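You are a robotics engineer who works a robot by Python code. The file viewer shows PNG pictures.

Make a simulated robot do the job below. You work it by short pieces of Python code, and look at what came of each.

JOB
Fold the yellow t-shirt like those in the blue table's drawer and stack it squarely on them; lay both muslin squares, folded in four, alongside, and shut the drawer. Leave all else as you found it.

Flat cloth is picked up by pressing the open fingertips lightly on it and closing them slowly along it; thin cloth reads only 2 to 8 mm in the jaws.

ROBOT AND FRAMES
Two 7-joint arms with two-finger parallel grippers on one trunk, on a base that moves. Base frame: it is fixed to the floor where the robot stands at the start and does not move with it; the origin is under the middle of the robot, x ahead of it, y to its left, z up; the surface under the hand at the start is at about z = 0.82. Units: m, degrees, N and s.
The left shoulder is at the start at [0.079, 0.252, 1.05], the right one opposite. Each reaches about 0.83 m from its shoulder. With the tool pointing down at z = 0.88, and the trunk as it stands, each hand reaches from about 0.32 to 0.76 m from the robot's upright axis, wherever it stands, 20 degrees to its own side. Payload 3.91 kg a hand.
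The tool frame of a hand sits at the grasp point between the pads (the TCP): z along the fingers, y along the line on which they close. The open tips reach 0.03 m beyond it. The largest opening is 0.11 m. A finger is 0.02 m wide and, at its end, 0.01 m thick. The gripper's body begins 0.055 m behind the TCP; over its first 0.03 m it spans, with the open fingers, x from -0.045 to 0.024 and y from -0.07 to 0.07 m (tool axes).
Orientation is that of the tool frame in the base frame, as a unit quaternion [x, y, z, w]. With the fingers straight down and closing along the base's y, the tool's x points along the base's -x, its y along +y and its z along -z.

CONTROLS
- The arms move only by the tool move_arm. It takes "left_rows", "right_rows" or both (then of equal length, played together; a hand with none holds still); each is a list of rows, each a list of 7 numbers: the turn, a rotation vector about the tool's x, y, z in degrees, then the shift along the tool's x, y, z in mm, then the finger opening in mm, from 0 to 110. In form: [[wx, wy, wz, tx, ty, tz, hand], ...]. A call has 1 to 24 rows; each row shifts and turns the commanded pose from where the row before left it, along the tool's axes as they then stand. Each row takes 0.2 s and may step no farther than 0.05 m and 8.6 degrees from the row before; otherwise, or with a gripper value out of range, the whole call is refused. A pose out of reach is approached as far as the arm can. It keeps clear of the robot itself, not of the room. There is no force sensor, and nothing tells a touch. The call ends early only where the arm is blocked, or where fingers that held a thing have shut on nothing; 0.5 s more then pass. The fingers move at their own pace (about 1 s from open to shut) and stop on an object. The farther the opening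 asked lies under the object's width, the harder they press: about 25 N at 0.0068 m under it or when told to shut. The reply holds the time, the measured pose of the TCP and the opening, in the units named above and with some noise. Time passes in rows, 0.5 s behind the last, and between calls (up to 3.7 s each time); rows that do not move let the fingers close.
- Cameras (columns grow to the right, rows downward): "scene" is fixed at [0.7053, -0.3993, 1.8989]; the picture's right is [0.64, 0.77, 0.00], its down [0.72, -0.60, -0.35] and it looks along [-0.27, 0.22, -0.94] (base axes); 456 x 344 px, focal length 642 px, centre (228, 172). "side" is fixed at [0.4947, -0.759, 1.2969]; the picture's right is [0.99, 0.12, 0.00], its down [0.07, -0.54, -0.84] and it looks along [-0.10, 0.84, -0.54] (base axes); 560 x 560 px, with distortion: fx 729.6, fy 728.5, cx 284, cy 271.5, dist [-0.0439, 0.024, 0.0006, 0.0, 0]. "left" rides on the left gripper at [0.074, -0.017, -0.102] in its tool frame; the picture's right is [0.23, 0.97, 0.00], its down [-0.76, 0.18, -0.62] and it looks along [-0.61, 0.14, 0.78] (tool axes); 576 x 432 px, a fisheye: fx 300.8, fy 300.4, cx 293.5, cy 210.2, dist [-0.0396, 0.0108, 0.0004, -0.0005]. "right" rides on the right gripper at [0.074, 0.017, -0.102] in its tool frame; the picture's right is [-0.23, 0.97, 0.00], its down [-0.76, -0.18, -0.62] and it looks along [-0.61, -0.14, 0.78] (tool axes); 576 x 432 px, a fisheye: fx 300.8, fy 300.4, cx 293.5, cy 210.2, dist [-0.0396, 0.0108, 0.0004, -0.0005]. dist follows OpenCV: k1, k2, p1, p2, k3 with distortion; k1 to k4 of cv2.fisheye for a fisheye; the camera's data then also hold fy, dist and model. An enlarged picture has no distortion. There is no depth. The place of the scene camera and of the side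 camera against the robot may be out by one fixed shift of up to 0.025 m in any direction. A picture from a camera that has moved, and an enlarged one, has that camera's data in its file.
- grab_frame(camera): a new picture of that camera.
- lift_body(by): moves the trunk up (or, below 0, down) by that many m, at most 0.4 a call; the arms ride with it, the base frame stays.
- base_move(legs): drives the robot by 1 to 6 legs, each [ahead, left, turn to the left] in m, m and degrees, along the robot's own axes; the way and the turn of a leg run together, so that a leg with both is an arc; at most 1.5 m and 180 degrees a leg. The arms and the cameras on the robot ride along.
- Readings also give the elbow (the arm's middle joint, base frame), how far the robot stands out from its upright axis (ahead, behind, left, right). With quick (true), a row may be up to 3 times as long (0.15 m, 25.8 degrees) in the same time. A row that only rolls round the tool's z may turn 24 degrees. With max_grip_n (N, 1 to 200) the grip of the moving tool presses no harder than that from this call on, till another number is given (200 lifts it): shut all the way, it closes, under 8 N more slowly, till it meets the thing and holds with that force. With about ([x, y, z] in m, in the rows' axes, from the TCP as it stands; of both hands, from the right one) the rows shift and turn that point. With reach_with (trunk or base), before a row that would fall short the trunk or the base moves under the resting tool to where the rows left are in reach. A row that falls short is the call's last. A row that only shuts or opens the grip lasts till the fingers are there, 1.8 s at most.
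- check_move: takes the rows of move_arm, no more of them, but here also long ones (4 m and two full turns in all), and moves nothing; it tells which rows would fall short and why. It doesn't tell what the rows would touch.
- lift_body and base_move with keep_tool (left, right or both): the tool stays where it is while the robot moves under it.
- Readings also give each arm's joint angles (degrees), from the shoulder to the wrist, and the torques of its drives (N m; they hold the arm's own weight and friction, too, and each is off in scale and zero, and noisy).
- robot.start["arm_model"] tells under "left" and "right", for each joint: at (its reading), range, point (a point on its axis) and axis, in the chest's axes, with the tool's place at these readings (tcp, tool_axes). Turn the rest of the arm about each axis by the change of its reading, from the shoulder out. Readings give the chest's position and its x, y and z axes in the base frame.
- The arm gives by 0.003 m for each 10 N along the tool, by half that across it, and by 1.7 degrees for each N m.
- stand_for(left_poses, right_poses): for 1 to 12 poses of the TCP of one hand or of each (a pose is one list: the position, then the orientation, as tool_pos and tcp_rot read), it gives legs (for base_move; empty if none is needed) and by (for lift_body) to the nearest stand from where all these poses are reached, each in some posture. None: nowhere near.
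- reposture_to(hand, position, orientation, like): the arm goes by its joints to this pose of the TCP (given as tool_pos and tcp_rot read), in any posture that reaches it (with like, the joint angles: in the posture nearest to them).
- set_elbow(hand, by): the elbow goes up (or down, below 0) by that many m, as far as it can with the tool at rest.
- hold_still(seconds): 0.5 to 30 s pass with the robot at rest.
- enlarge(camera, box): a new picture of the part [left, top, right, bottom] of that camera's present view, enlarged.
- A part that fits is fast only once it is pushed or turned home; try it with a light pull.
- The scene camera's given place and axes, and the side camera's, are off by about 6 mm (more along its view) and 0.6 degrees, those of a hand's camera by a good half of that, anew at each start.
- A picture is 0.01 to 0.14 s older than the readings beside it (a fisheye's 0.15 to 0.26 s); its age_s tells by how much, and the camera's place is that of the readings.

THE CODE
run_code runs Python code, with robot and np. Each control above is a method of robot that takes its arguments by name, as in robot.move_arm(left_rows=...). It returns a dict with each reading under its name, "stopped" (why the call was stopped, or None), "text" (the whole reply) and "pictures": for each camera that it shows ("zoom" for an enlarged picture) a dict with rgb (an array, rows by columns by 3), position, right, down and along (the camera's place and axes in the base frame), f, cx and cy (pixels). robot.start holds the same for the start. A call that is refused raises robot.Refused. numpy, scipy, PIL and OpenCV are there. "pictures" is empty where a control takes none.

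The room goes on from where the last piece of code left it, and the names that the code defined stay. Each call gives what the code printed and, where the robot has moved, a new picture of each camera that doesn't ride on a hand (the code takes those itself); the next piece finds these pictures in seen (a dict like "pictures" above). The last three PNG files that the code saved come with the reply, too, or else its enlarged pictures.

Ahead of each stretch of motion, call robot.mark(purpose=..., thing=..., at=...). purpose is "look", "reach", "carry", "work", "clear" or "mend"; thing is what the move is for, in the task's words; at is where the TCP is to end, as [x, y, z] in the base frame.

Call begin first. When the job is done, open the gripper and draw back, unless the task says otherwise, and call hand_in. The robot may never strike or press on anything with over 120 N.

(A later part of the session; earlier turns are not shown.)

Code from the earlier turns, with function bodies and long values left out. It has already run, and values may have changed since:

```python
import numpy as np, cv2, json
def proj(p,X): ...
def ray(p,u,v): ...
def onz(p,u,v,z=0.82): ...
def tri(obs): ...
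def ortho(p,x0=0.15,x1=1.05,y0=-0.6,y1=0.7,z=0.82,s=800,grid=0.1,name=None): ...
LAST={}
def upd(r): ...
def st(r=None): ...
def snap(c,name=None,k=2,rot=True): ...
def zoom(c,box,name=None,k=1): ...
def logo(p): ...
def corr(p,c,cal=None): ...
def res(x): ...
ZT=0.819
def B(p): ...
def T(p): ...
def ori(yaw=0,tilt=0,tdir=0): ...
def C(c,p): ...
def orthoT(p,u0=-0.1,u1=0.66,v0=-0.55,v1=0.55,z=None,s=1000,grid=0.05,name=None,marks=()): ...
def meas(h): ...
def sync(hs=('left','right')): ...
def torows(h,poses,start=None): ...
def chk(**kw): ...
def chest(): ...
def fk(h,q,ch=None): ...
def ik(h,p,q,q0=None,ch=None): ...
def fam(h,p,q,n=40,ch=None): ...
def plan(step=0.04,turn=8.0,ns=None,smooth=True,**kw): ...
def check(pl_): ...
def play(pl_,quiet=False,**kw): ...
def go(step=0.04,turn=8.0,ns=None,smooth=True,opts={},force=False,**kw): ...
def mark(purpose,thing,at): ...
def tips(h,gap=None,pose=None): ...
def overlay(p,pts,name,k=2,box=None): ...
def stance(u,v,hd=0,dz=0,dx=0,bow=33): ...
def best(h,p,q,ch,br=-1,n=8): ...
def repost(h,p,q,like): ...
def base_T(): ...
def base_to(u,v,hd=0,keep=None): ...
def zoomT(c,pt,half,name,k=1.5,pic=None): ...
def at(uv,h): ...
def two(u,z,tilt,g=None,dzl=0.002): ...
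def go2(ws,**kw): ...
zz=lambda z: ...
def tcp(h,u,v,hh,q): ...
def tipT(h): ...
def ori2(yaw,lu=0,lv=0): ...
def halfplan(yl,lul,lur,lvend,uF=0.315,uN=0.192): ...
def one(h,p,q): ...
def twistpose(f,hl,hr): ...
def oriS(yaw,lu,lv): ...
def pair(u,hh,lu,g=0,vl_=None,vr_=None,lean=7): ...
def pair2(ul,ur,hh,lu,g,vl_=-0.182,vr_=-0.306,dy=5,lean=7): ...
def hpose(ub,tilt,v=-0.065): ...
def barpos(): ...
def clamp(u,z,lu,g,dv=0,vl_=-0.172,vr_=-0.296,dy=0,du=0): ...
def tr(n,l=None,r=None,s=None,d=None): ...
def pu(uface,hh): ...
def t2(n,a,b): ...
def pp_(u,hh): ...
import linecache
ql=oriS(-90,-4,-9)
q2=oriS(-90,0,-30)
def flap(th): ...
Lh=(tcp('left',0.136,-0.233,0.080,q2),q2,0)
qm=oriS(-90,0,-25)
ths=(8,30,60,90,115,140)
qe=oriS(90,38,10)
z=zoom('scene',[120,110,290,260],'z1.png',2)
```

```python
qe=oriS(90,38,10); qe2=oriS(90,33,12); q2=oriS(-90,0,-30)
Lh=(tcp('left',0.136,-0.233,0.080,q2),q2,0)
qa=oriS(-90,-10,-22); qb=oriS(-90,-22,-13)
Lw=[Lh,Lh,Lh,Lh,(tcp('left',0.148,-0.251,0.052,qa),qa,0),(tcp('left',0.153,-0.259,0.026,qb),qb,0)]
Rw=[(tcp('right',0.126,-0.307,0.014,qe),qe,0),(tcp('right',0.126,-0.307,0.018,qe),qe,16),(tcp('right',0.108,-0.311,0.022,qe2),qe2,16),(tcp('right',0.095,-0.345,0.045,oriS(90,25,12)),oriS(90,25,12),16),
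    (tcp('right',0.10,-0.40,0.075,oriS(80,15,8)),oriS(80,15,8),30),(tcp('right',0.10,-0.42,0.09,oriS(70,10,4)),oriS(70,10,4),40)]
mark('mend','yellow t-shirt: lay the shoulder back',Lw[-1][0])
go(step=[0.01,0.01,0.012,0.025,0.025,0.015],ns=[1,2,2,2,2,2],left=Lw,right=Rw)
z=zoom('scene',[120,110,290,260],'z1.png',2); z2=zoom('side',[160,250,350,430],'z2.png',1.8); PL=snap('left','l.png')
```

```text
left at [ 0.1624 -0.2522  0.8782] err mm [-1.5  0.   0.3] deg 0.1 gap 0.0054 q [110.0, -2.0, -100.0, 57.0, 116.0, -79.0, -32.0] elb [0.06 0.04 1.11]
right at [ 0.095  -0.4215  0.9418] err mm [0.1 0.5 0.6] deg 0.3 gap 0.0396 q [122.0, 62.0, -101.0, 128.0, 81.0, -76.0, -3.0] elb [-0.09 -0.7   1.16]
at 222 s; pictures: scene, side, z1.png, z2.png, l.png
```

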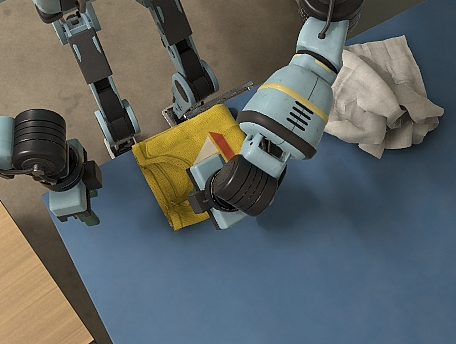

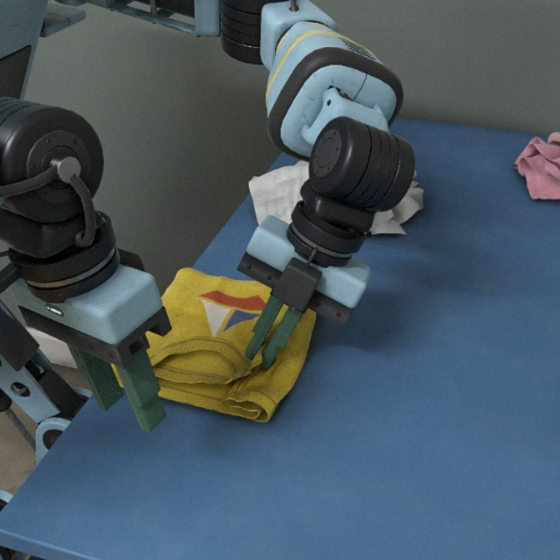

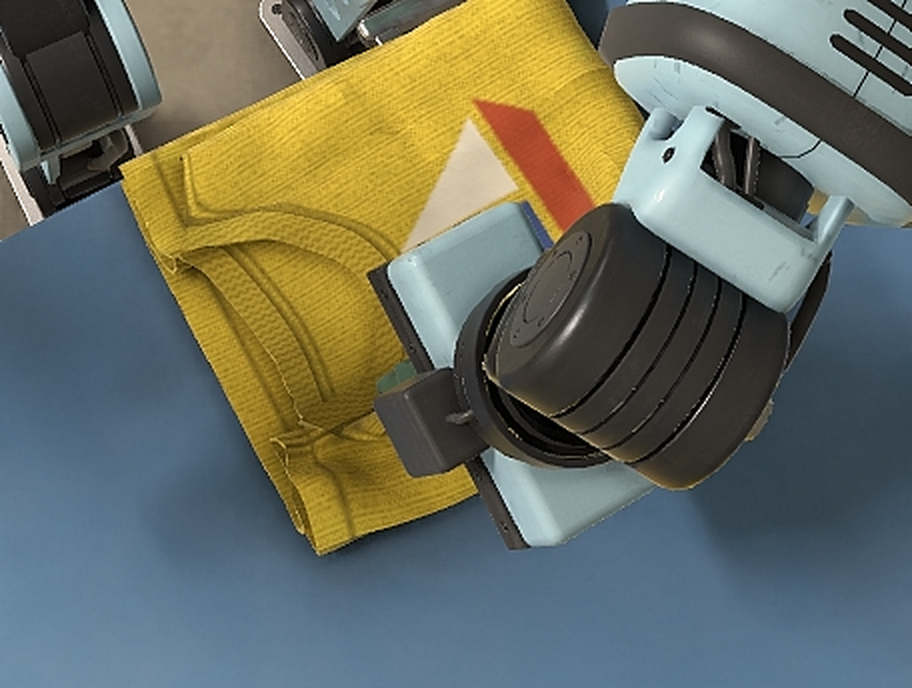

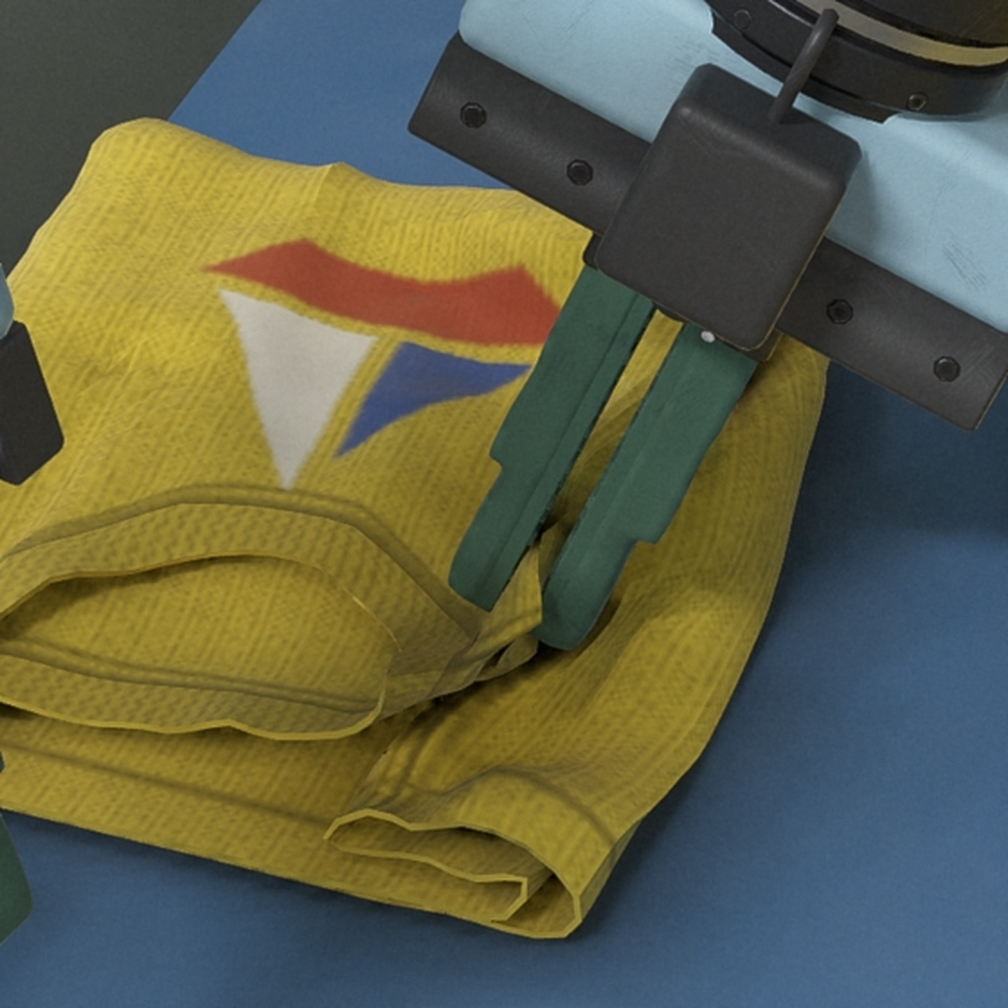

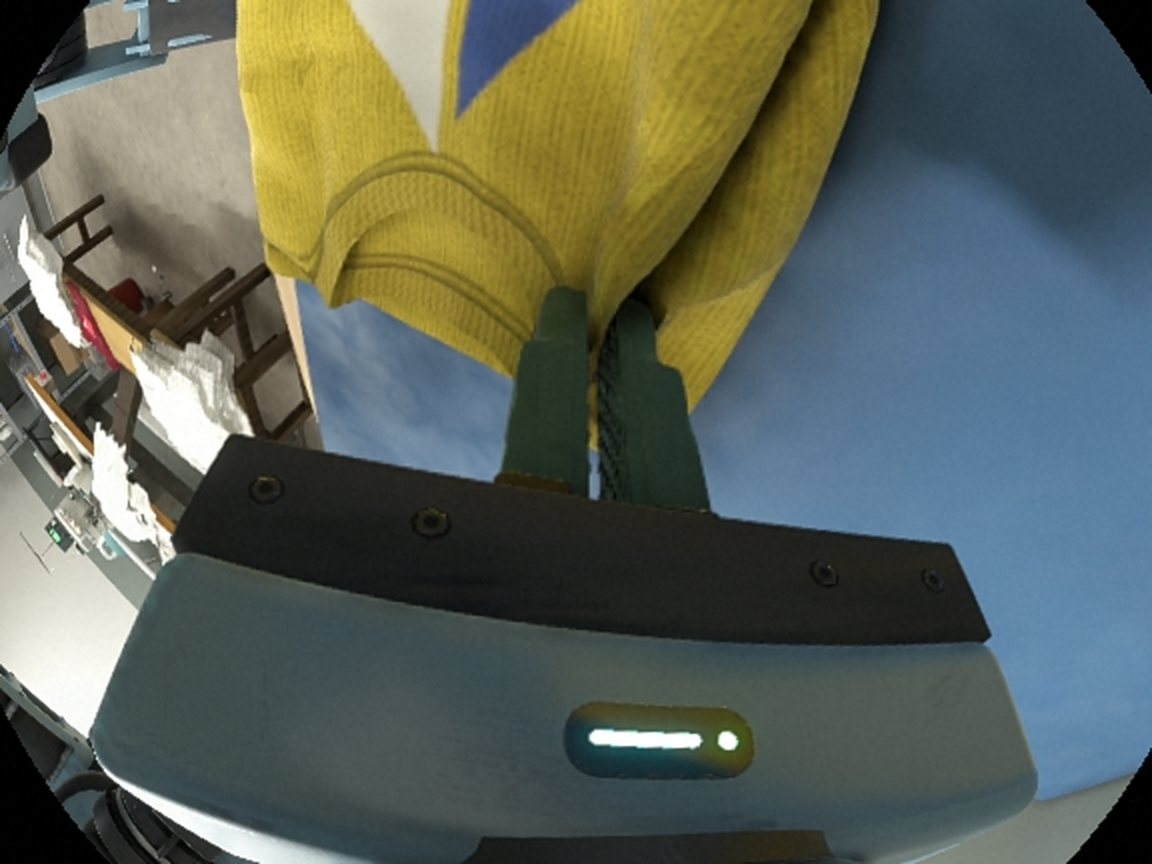

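```python
qb=oriS(-90,-22,-11); qc=oriS(-90,-10,-9)
mark('clear','yellow t-shirt',[0.20,-0.10,0.95])
go(step=[0.01,0.01,0.012,0.02,0.04],ns=[1,2,2,2,3],left=[(tcp('left',0.155,-0.260,0.024,qb),qb,0),(tcp('left',0.158,-0.260,0.027,qb),qb,18),(tcp('left',0.178,-0.260,0.027,oriS(-90,-16,-10)),oriS(-90,-16,-10),18),(tcp('left',0.198,-0.255,0.042,qc),qc,18),(tcp('left',0.19,-0.09,0.11,ori(-70)),ori(-70),36)])
z=zoom('scene',[120,90,290,240],'z1.png',2); z2=zoom('side',[90,250,350,430],'z2.png',1.8)
orthoT(C('scene',z),-0.02,0.22,-0.35,-0.08,s=3000,z=ZT+0.015,grid=0.02,name='o1.png');
```

```text
left at [ 0.189  -0.0906  0.9656] err mm [-1.  -0.6  0.8] deg 0.2 gap 0.0356 q [130.0, 21.0, -109.0, 91.0, 104.0, -76.0, -4.0] elb [0.04 0.17 1.22]
at 225 s; pictures: scene, side, z1.png, z2.png, o1.png
```

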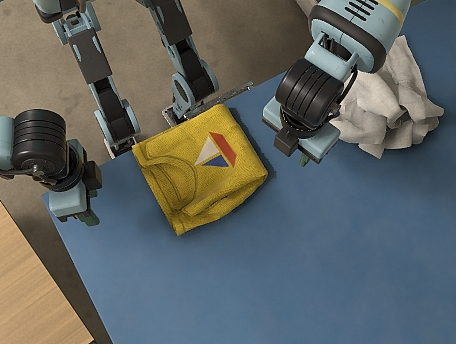

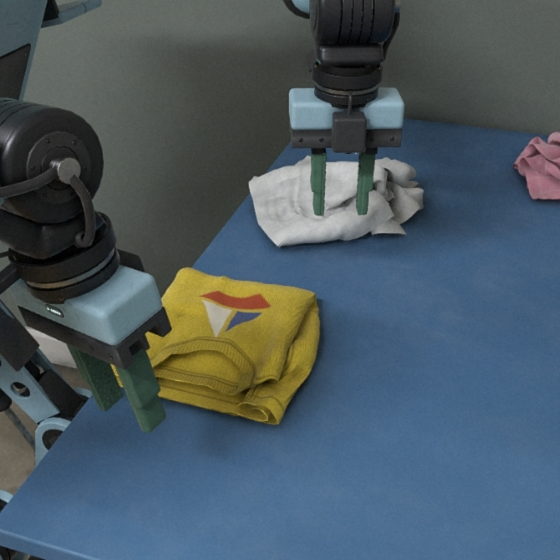

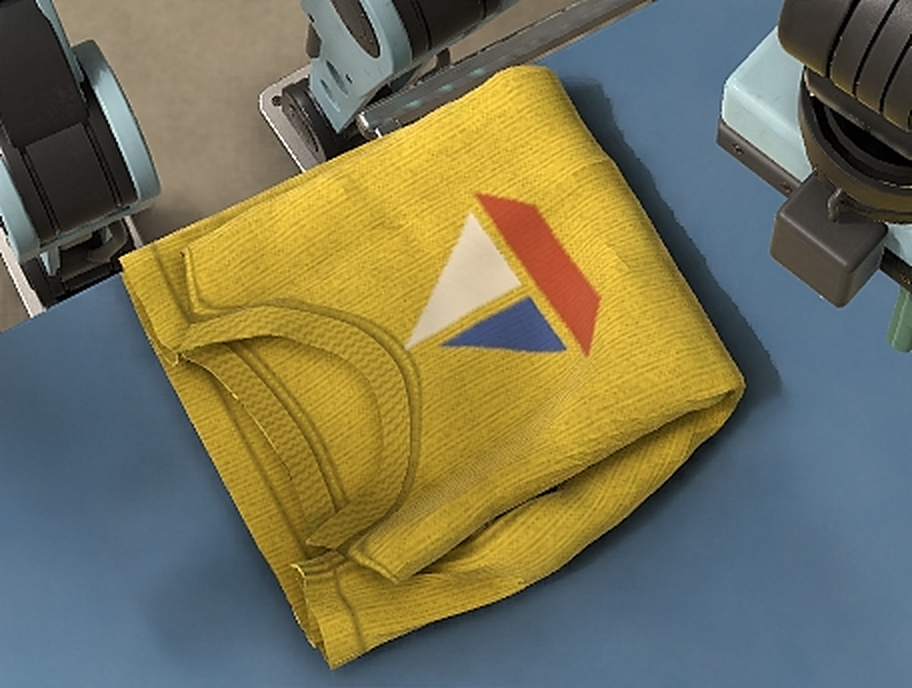

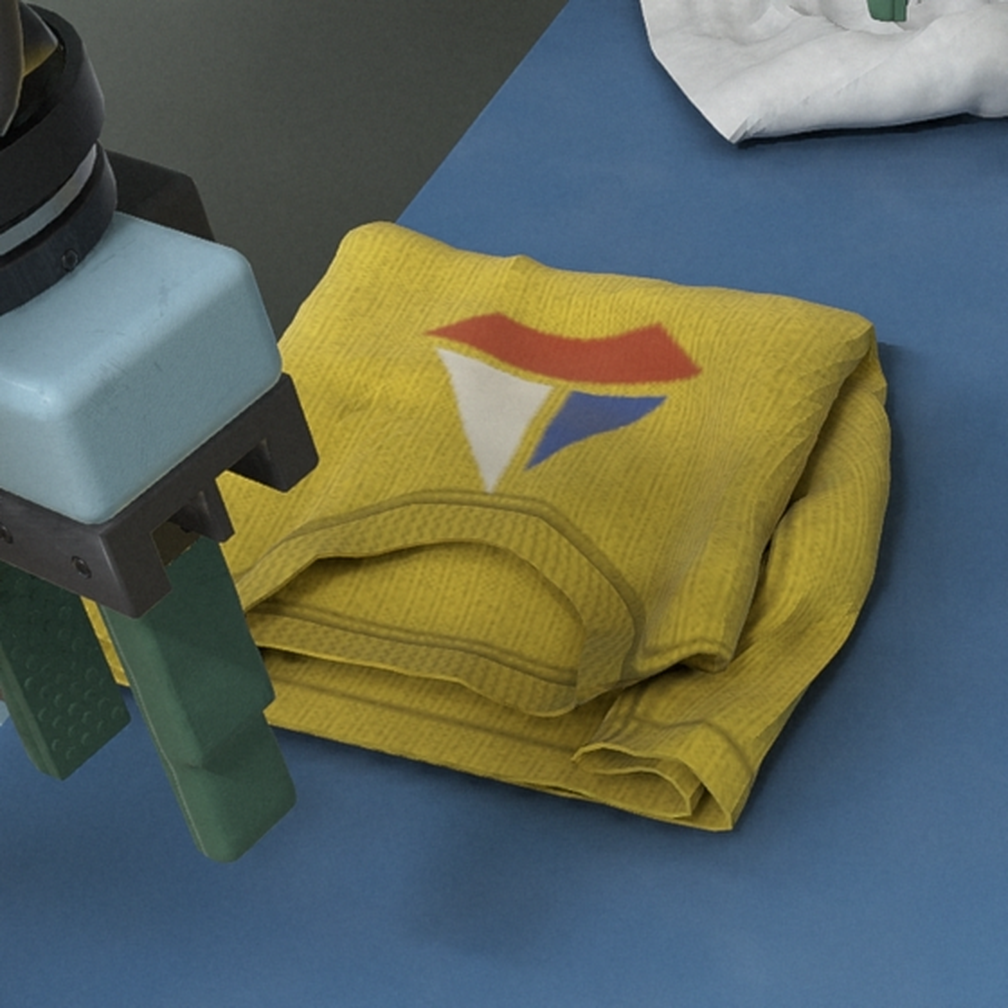

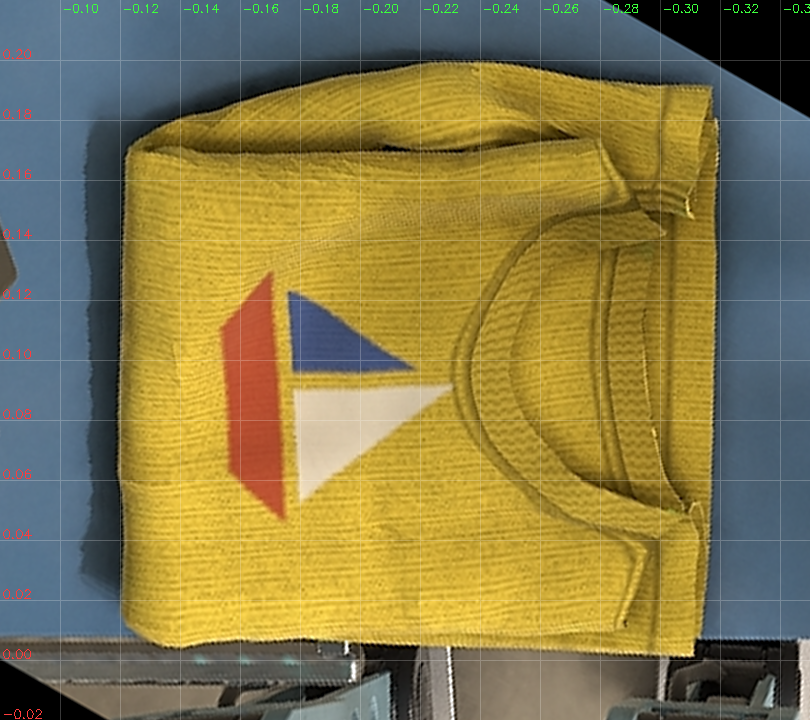

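```python
zs=C('scene',z); zd=C('side',z2)
print(z['rgb'].shape,z2['rgb'].shape)
pts={'flap corner':((297,567),(573,757)),'collar tip':((308,543),(575,712)),'fold hem bottom':((331,667),(732,829)),'shoulder':((398,582),(724,670)),'bulge':((520,590),(858,625)),'foldend':((744,382),(872,325))}
for k,(a,b) in pts.items():
    x=tri([(zs,a[0]/2,a[1]/2),(zd,b[0]/1.8,b[1]/1.8)]); print(k,np.round(T(x[0])-[0,0,ZT],4),round(x[1][0],4))
zz=zoom('side',[220,360,310,435],'z2.png',1.8); zz2=zoom('scene',[160,190,220,245],'z1.png',2)
```

```text
(344, 456, 3) (560, 560, 3)
flap corner [ 0.1451 -0.3091  0.0064] 0.0012
collar tip [ 0.1421 -0.3014  0.0141] 0.0003
fold hem bottom [ 0.1868 -0.3161  0.0015] 0.0002
shoulder [ 0.1736 -0.2793  0.0172] 0.0004
bulge [ 0.1967 -0.2389  0.0048] 0.0002
foldend [ 0.1693 -0.1234  0.0178] 0.0004
at 225 s; pictures: z2.png, z1.png
```

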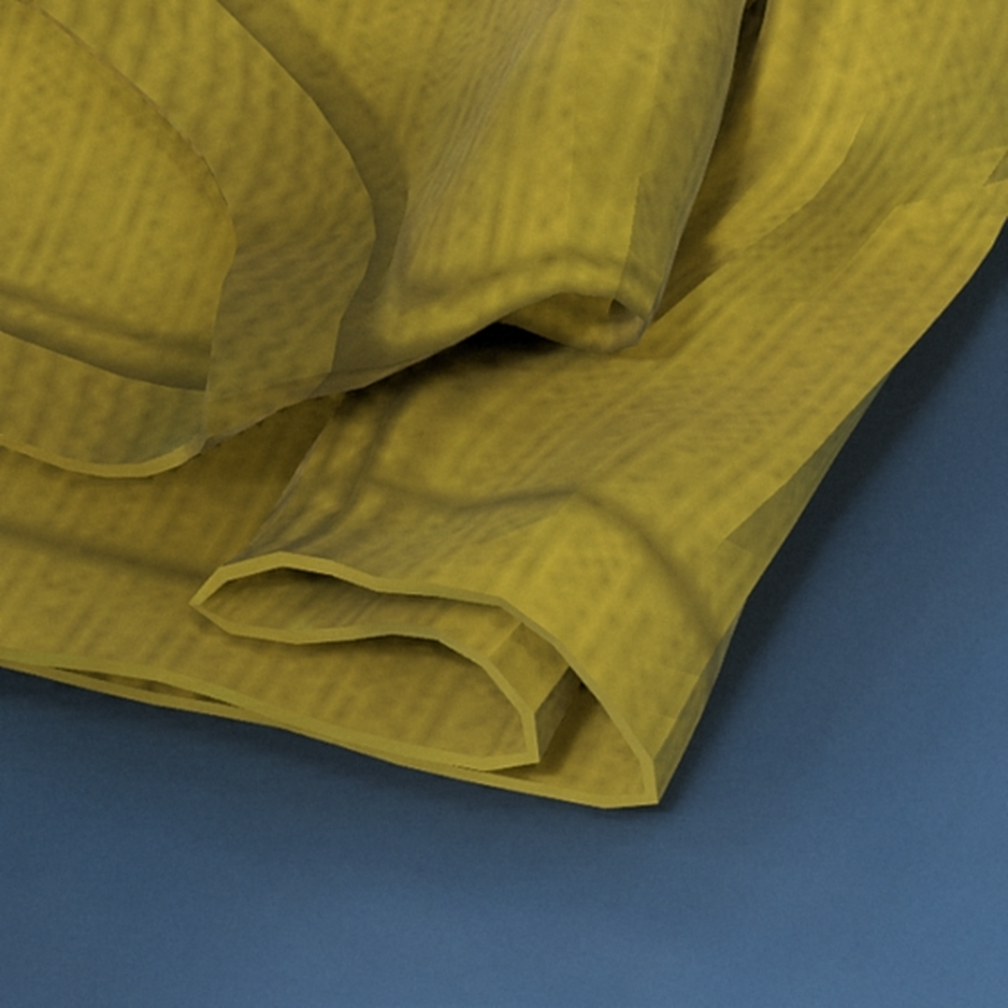

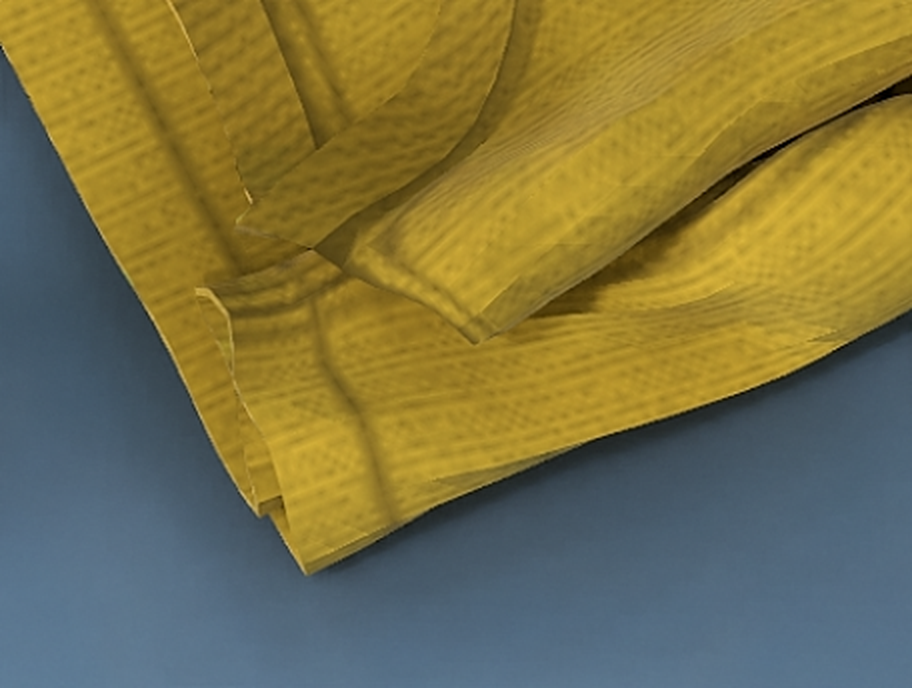

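```python
qe=oriS(90,8,0)
mark('mend','yellow t-shirt: tuck the flap in',tcp('right',0.143,-0.313,0.0085,qe))
go(step=[0.04,0.012,0.008],right=[(tcp('right',0.176,-0.312,0.04,qe),qe,0),(tcp('right',0.176,-0.305,0.0082,qe),qe,0),(tcp('right',0.156,-0.309,0.0082,qe),qe,0)])
z1=zoom('right',[180,60,440,260],'z1.png',1.3); z2=zoom('side',[190,300,350,440],'z2.png',1.5); z=zoom('scene',[120,110,290,260],'z3.png',2)
```

```text
right at [ 0.1513 -0.3084  0.8607] err mm [-0.5  0.6  1.1] deg 0.2 gap 0.0 q [113.0, 34.0, -104.0, 108.0, 75.0, -74.0, -13.0] elb [ 0.02 -0.59  1.13]
at 228 s; pictures: scene, side, z1.png, z2.png, z3.png
```

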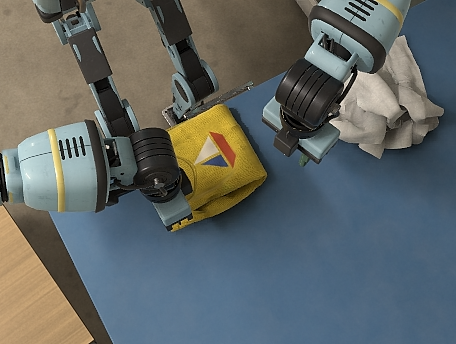

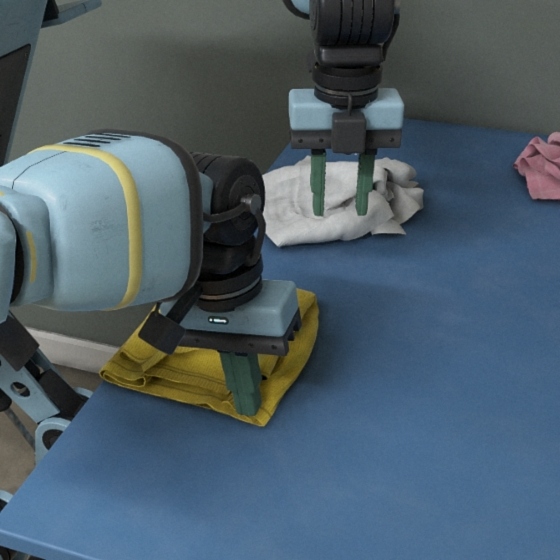

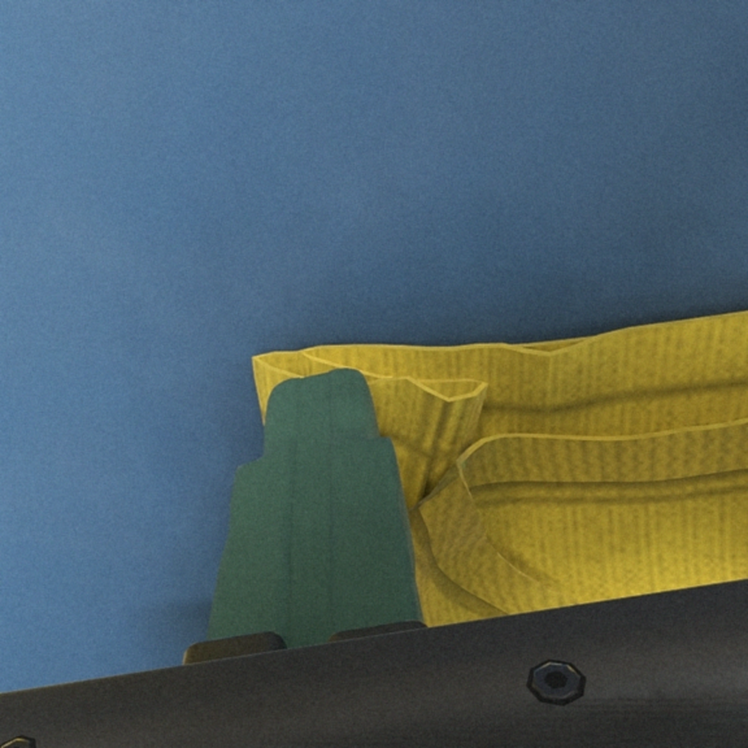

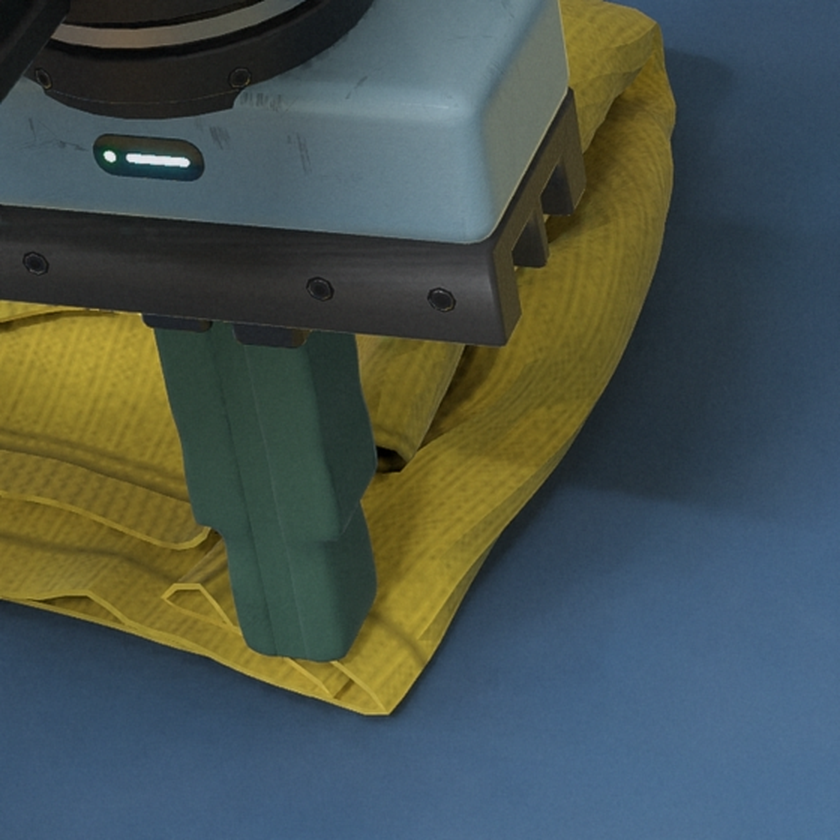

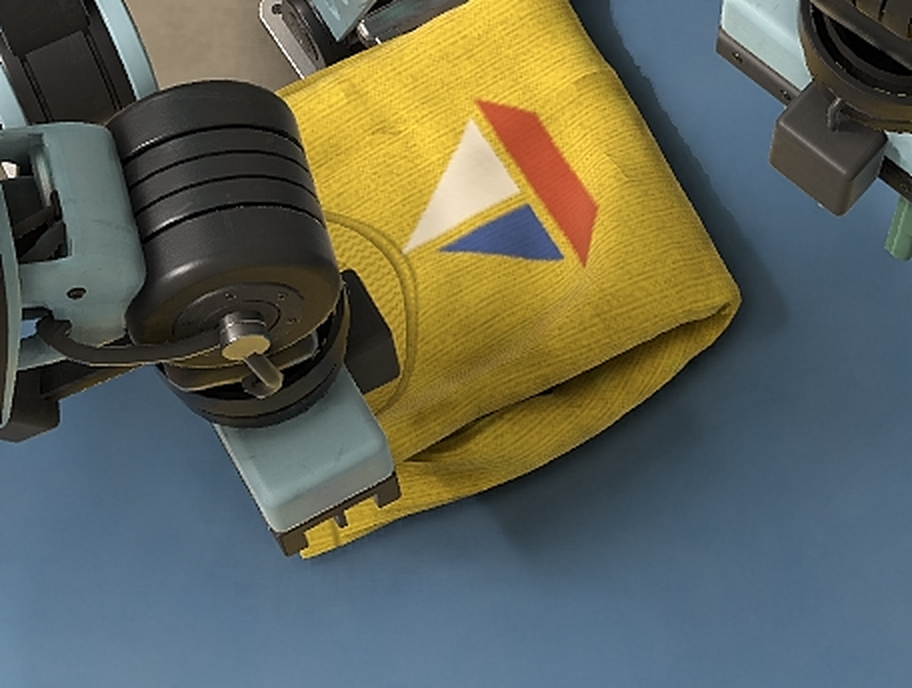

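```python
go(step=[0.008,0.012,0.03],right=[(tcp('right',0.148,-0.311,0.0088,qe),qe,0),(tcp('right',0.150,-0.316,0.03,qe),qe,0),(tcp('right',0.225,-0.30,0.045,ori(90)),ori(90),0)])
PR=snap('right','r.png'); z=zoom('scene',[120,90,290,240],'z1.png',2)
orthoT(C('scene',z),-0.02,0.22,-0.35,-0.08,s=3000,z=ZT+0.010,grid=0.02,name='o1.png');
```

```text
right at [ 0.2249 -0.2986  0.8976] err mm [-0.1  1.4  0.9] deg 0.0 gap 0.0 q [114.0, 26.0, -100.0, 84.0, 90.0, -80.0, -32.0] elb [ 0.04 -0.54  1.14]
at 230 s; pictures: scene, side, r.png, z1.png, o1.png
```

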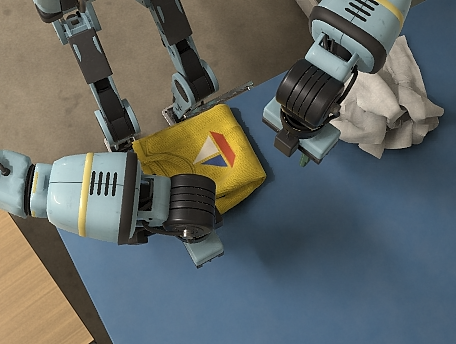

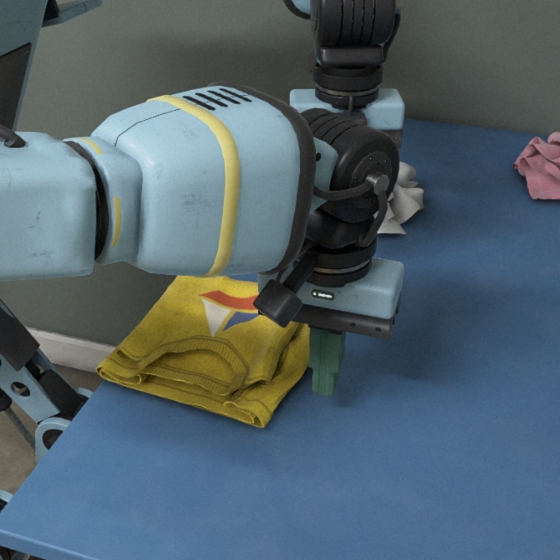

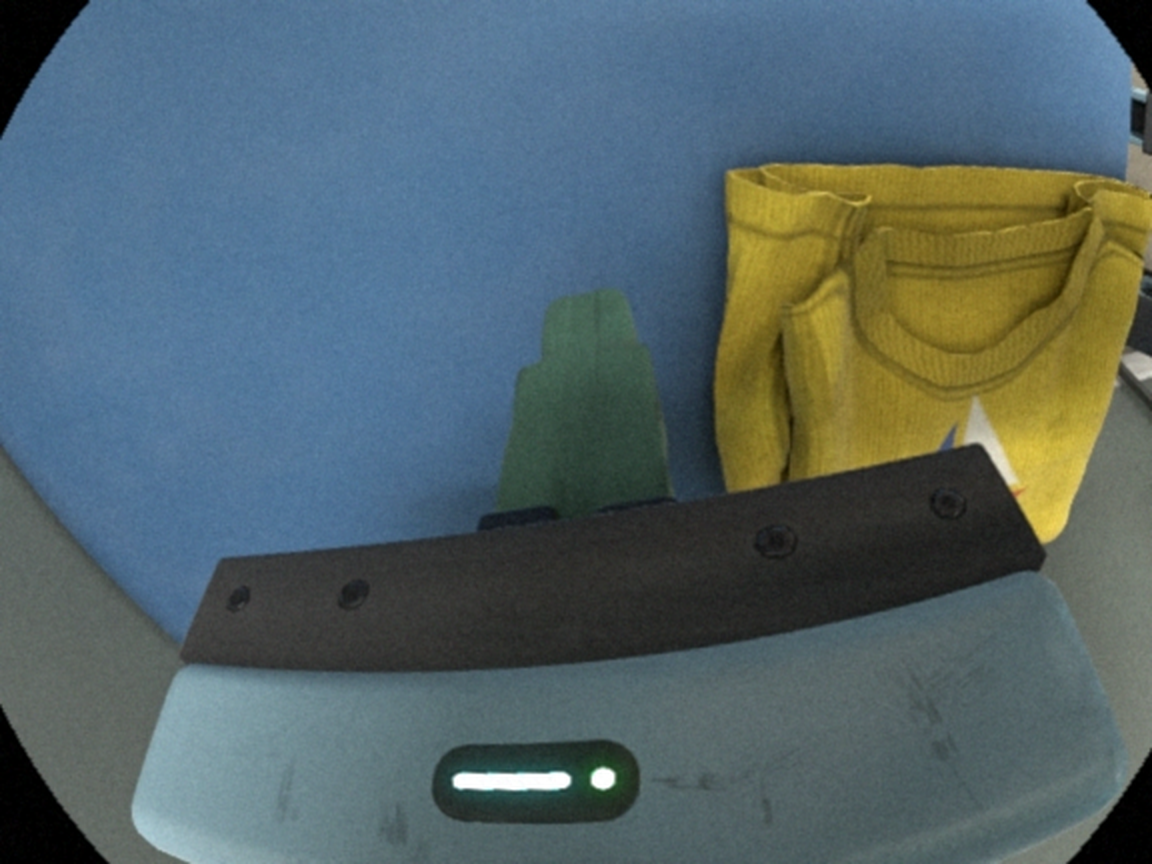

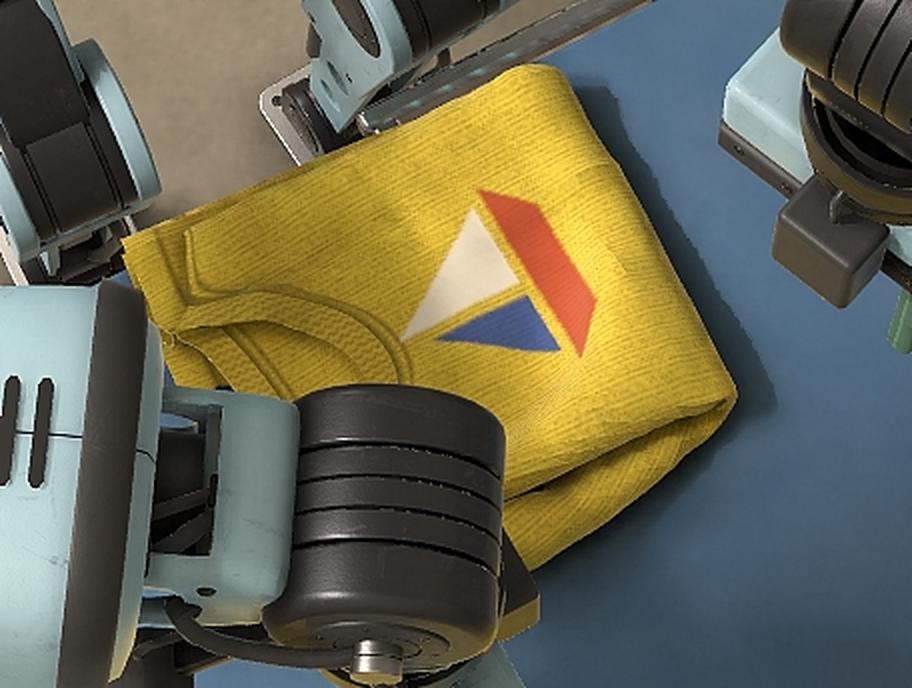

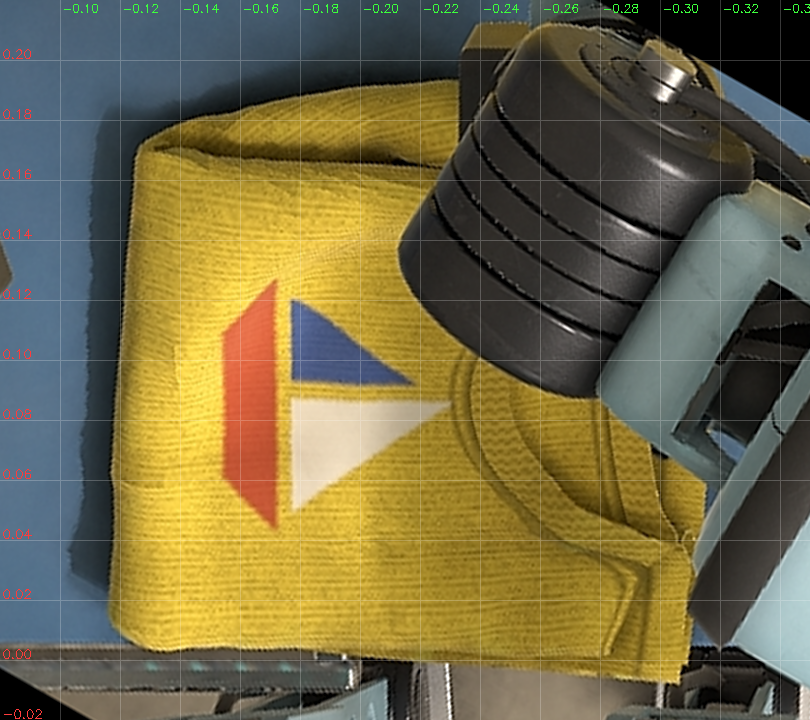

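```python
qe=ori(88,0); vt=-0.222
mark('mend','yellow t-shirt: tuck the flap in',tcp('right',0.131,vt,0.007,qe))
go(step=[0.04,0.015],right=[(tcp('right',0.149,vt,0.045,qe),qe,106),(tcp('right',0.149,vt,0.0068,qe),qe,106)],ns=[4,3])
go(step=0.006,ns=[6],smooth=False,right=[(tcp('right',0.132,vt,0.0068,qe),qe,72)])
PR=snap('right','r.png'); PL=snap('left','l.png')
```

```text
right at [ 0.1487 -0.2213  0.8608] err mm [-0.3  0.7  2.3] deg 0.4 gap 0.1058 q [112.0, 19.0, -102.0, 95.0, 86.0, -77.0, -12.0] elb [ 0.05 -0.5   1.12]
right at [ 0.1334 -0.2208  0.8608] err mm [1.4 1.2 2.3] deg 0.2 gap 0.0698 q [112.0, 20.0, -103.0, 98.0, 85.0, -77.0, -8.0] elb [ 0.05 -0.51  1.12]
at 234 s; pictures: scene, side, r.png, l.png
```

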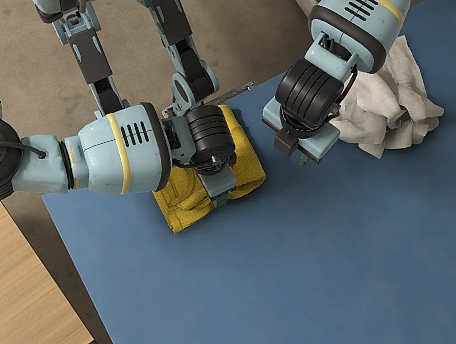

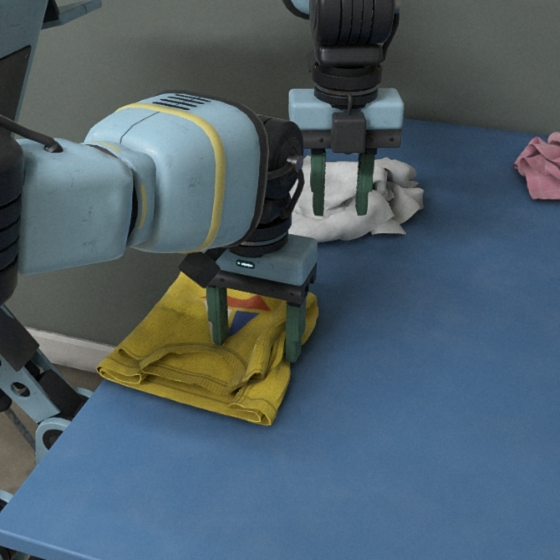

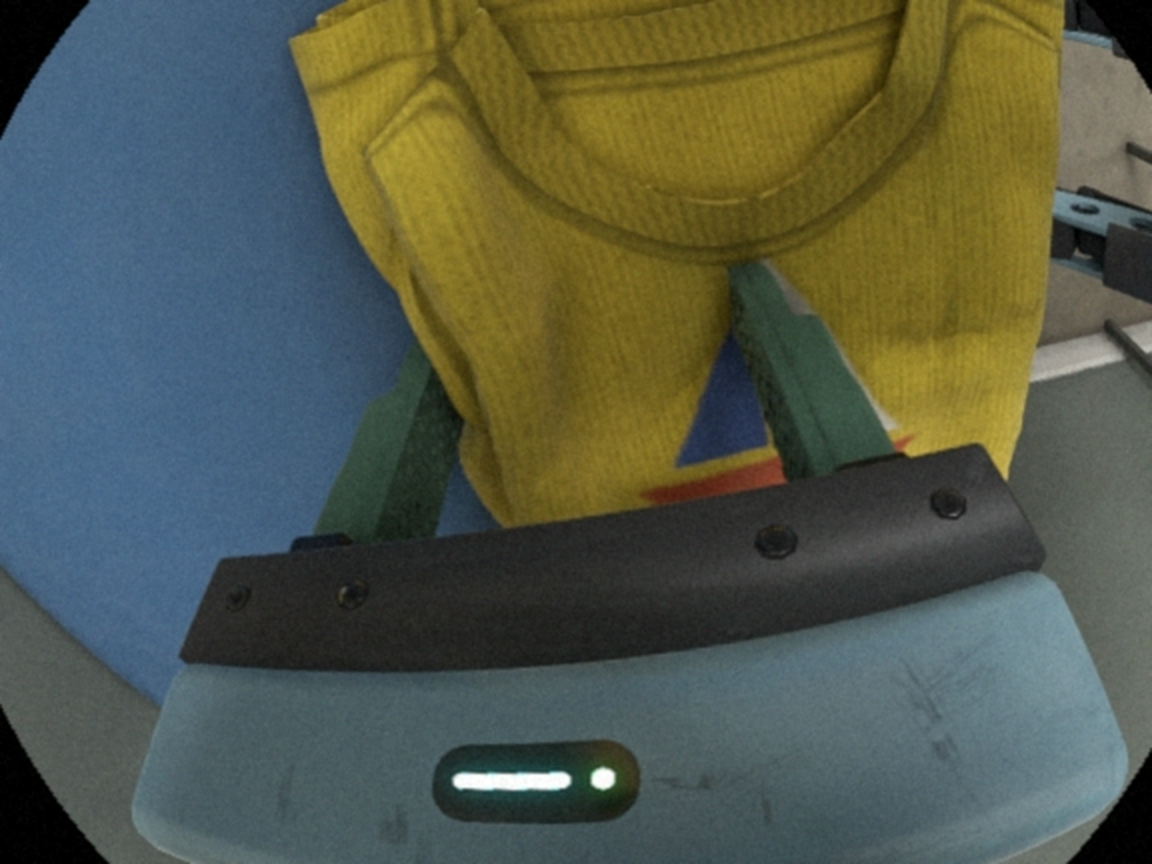

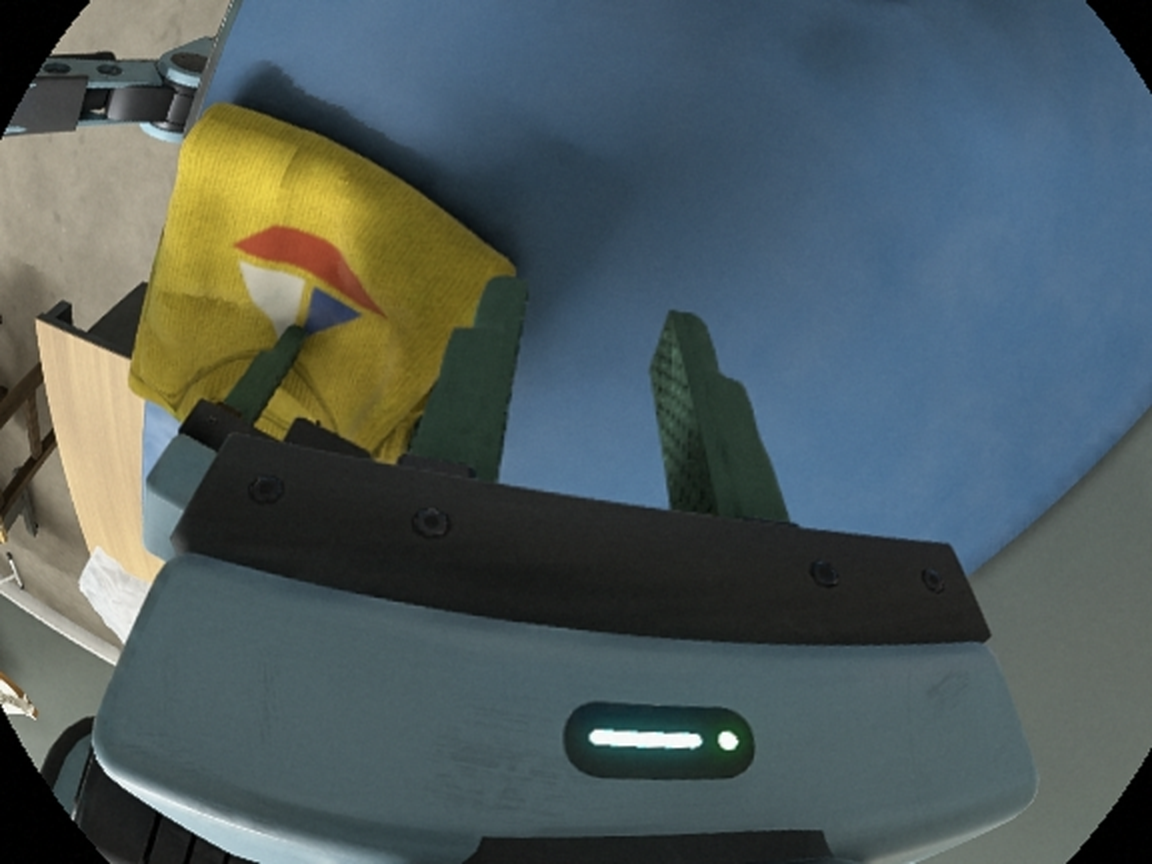

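```python
mark('clear','yellow t-shirt',tcp('right',0.09,-0.225,0.07,qe))
go(step=[0.006,0.015,0.03],ns=[2,2,2],right=[(tcp('right',0.141,vt,0.0095,qe),qe,88),(tcp('right',0.141,vt,0.045,qe),qe,88),(tcp('right',0.088,vt,0.06,qe),qe,74)])
PR=snap('right','r.png'); PL=snap('left'); z2=zoom('side',[90,250,350,430],'z2.png',1.8)
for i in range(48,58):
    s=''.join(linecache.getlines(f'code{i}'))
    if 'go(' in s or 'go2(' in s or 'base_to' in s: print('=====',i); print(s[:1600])
```

```text
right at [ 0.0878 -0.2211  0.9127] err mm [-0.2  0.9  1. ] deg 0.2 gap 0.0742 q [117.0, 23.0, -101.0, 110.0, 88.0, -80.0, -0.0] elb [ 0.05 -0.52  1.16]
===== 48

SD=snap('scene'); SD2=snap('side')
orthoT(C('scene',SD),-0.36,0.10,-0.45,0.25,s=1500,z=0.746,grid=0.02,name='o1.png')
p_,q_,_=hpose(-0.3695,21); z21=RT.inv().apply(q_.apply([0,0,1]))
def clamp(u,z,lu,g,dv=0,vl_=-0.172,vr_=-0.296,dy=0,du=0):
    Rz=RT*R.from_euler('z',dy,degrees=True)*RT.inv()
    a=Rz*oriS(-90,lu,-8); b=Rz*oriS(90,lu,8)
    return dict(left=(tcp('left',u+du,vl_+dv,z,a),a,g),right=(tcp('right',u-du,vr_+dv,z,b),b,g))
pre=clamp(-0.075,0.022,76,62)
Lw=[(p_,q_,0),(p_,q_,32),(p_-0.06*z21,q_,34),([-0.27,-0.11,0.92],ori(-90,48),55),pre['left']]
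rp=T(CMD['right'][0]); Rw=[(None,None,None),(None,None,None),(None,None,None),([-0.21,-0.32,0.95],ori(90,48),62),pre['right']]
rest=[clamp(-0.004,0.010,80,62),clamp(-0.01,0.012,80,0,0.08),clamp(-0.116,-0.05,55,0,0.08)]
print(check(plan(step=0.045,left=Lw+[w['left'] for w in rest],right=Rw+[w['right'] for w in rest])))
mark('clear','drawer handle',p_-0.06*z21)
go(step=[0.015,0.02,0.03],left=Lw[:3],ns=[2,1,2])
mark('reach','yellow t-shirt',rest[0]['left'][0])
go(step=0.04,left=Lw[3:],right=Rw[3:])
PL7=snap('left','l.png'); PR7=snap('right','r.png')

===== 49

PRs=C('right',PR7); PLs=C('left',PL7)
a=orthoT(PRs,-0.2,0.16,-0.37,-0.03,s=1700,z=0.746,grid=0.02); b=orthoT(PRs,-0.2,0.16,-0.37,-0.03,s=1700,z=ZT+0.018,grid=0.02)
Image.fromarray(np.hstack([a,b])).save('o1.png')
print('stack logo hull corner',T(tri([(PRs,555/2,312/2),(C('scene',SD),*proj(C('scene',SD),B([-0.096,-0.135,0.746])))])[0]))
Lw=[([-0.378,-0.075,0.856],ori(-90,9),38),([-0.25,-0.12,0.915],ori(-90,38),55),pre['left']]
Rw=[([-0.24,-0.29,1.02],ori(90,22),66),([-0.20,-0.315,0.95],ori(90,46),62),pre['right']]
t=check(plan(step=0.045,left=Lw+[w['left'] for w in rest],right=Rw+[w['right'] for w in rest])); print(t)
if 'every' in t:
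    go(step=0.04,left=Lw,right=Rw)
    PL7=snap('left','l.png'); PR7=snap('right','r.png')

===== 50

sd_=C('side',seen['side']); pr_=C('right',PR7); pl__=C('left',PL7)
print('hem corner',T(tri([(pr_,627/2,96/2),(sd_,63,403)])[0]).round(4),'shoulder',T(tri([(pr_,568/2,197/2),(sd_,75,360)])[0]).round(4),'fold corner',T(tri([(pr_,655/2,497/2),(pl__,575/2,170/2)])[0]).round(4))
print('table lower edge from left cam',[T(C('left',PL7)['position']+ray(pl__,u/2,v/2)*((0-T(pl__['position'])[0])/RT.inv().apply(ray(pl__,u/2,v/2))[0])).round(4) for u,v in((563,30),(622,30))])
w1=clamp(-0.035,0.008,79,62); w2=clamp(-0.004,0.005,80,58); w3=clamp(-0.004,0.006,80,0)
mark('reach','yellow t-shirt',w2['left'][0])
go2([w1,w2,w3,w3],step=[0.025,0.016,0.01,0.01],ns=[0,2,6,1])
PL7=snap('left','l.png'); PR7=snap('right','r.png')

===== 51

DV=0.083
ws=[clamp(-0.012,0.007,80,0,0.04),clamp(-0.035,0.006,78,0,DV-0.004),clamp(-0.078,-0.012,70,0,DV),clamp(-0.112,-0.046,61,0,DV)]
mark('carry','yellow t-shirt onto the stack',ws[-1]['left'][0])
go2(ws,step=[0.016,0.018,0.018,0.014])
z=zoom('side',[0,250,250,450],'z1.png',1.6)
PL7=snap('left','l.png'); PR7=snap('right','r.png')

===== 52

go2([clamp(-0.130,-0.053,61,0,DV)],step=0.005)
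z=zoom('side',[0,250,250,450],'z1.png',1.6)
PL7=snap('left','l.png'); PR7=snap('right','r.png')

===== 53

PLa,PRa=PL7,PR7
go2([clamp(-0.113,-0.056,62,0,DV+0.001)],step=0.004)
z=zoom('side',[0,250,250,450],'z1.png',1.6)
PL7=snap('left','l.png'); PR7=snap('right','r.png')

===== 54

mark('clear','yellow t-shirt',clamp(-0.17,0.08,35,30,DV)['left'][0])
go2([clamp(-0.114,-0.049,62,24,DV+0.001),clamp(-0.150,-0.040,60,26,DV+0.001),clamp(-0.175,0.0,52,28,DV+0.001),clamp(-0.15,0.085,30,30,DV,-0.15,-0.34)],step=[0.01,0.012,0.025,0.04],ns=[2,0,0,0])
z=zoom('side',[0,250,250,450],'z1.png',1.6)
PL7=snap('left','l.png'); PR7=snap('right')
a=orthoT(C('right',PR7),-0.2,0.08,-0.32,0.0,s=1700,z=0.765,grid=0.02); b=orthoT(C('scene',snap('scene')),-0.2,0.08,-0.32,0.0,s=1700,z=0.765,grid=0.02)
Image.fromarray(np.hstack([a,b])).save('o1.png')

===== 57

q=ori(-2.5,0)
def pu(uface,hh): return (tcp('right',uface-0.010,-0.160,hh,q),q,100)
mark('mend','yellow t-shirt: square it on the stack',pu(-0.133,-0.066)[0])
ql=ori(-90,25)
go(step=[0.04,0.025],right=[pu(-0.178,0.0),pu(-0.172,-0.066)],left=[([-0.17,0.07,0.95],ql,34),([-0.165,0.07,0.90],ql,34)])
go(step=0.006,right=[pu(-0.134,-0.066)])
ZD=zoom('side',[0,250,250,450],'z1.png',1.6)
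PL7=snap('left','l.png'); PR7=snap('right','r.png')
at 235 s; pictures: scene, side, r.png, z2.png
```

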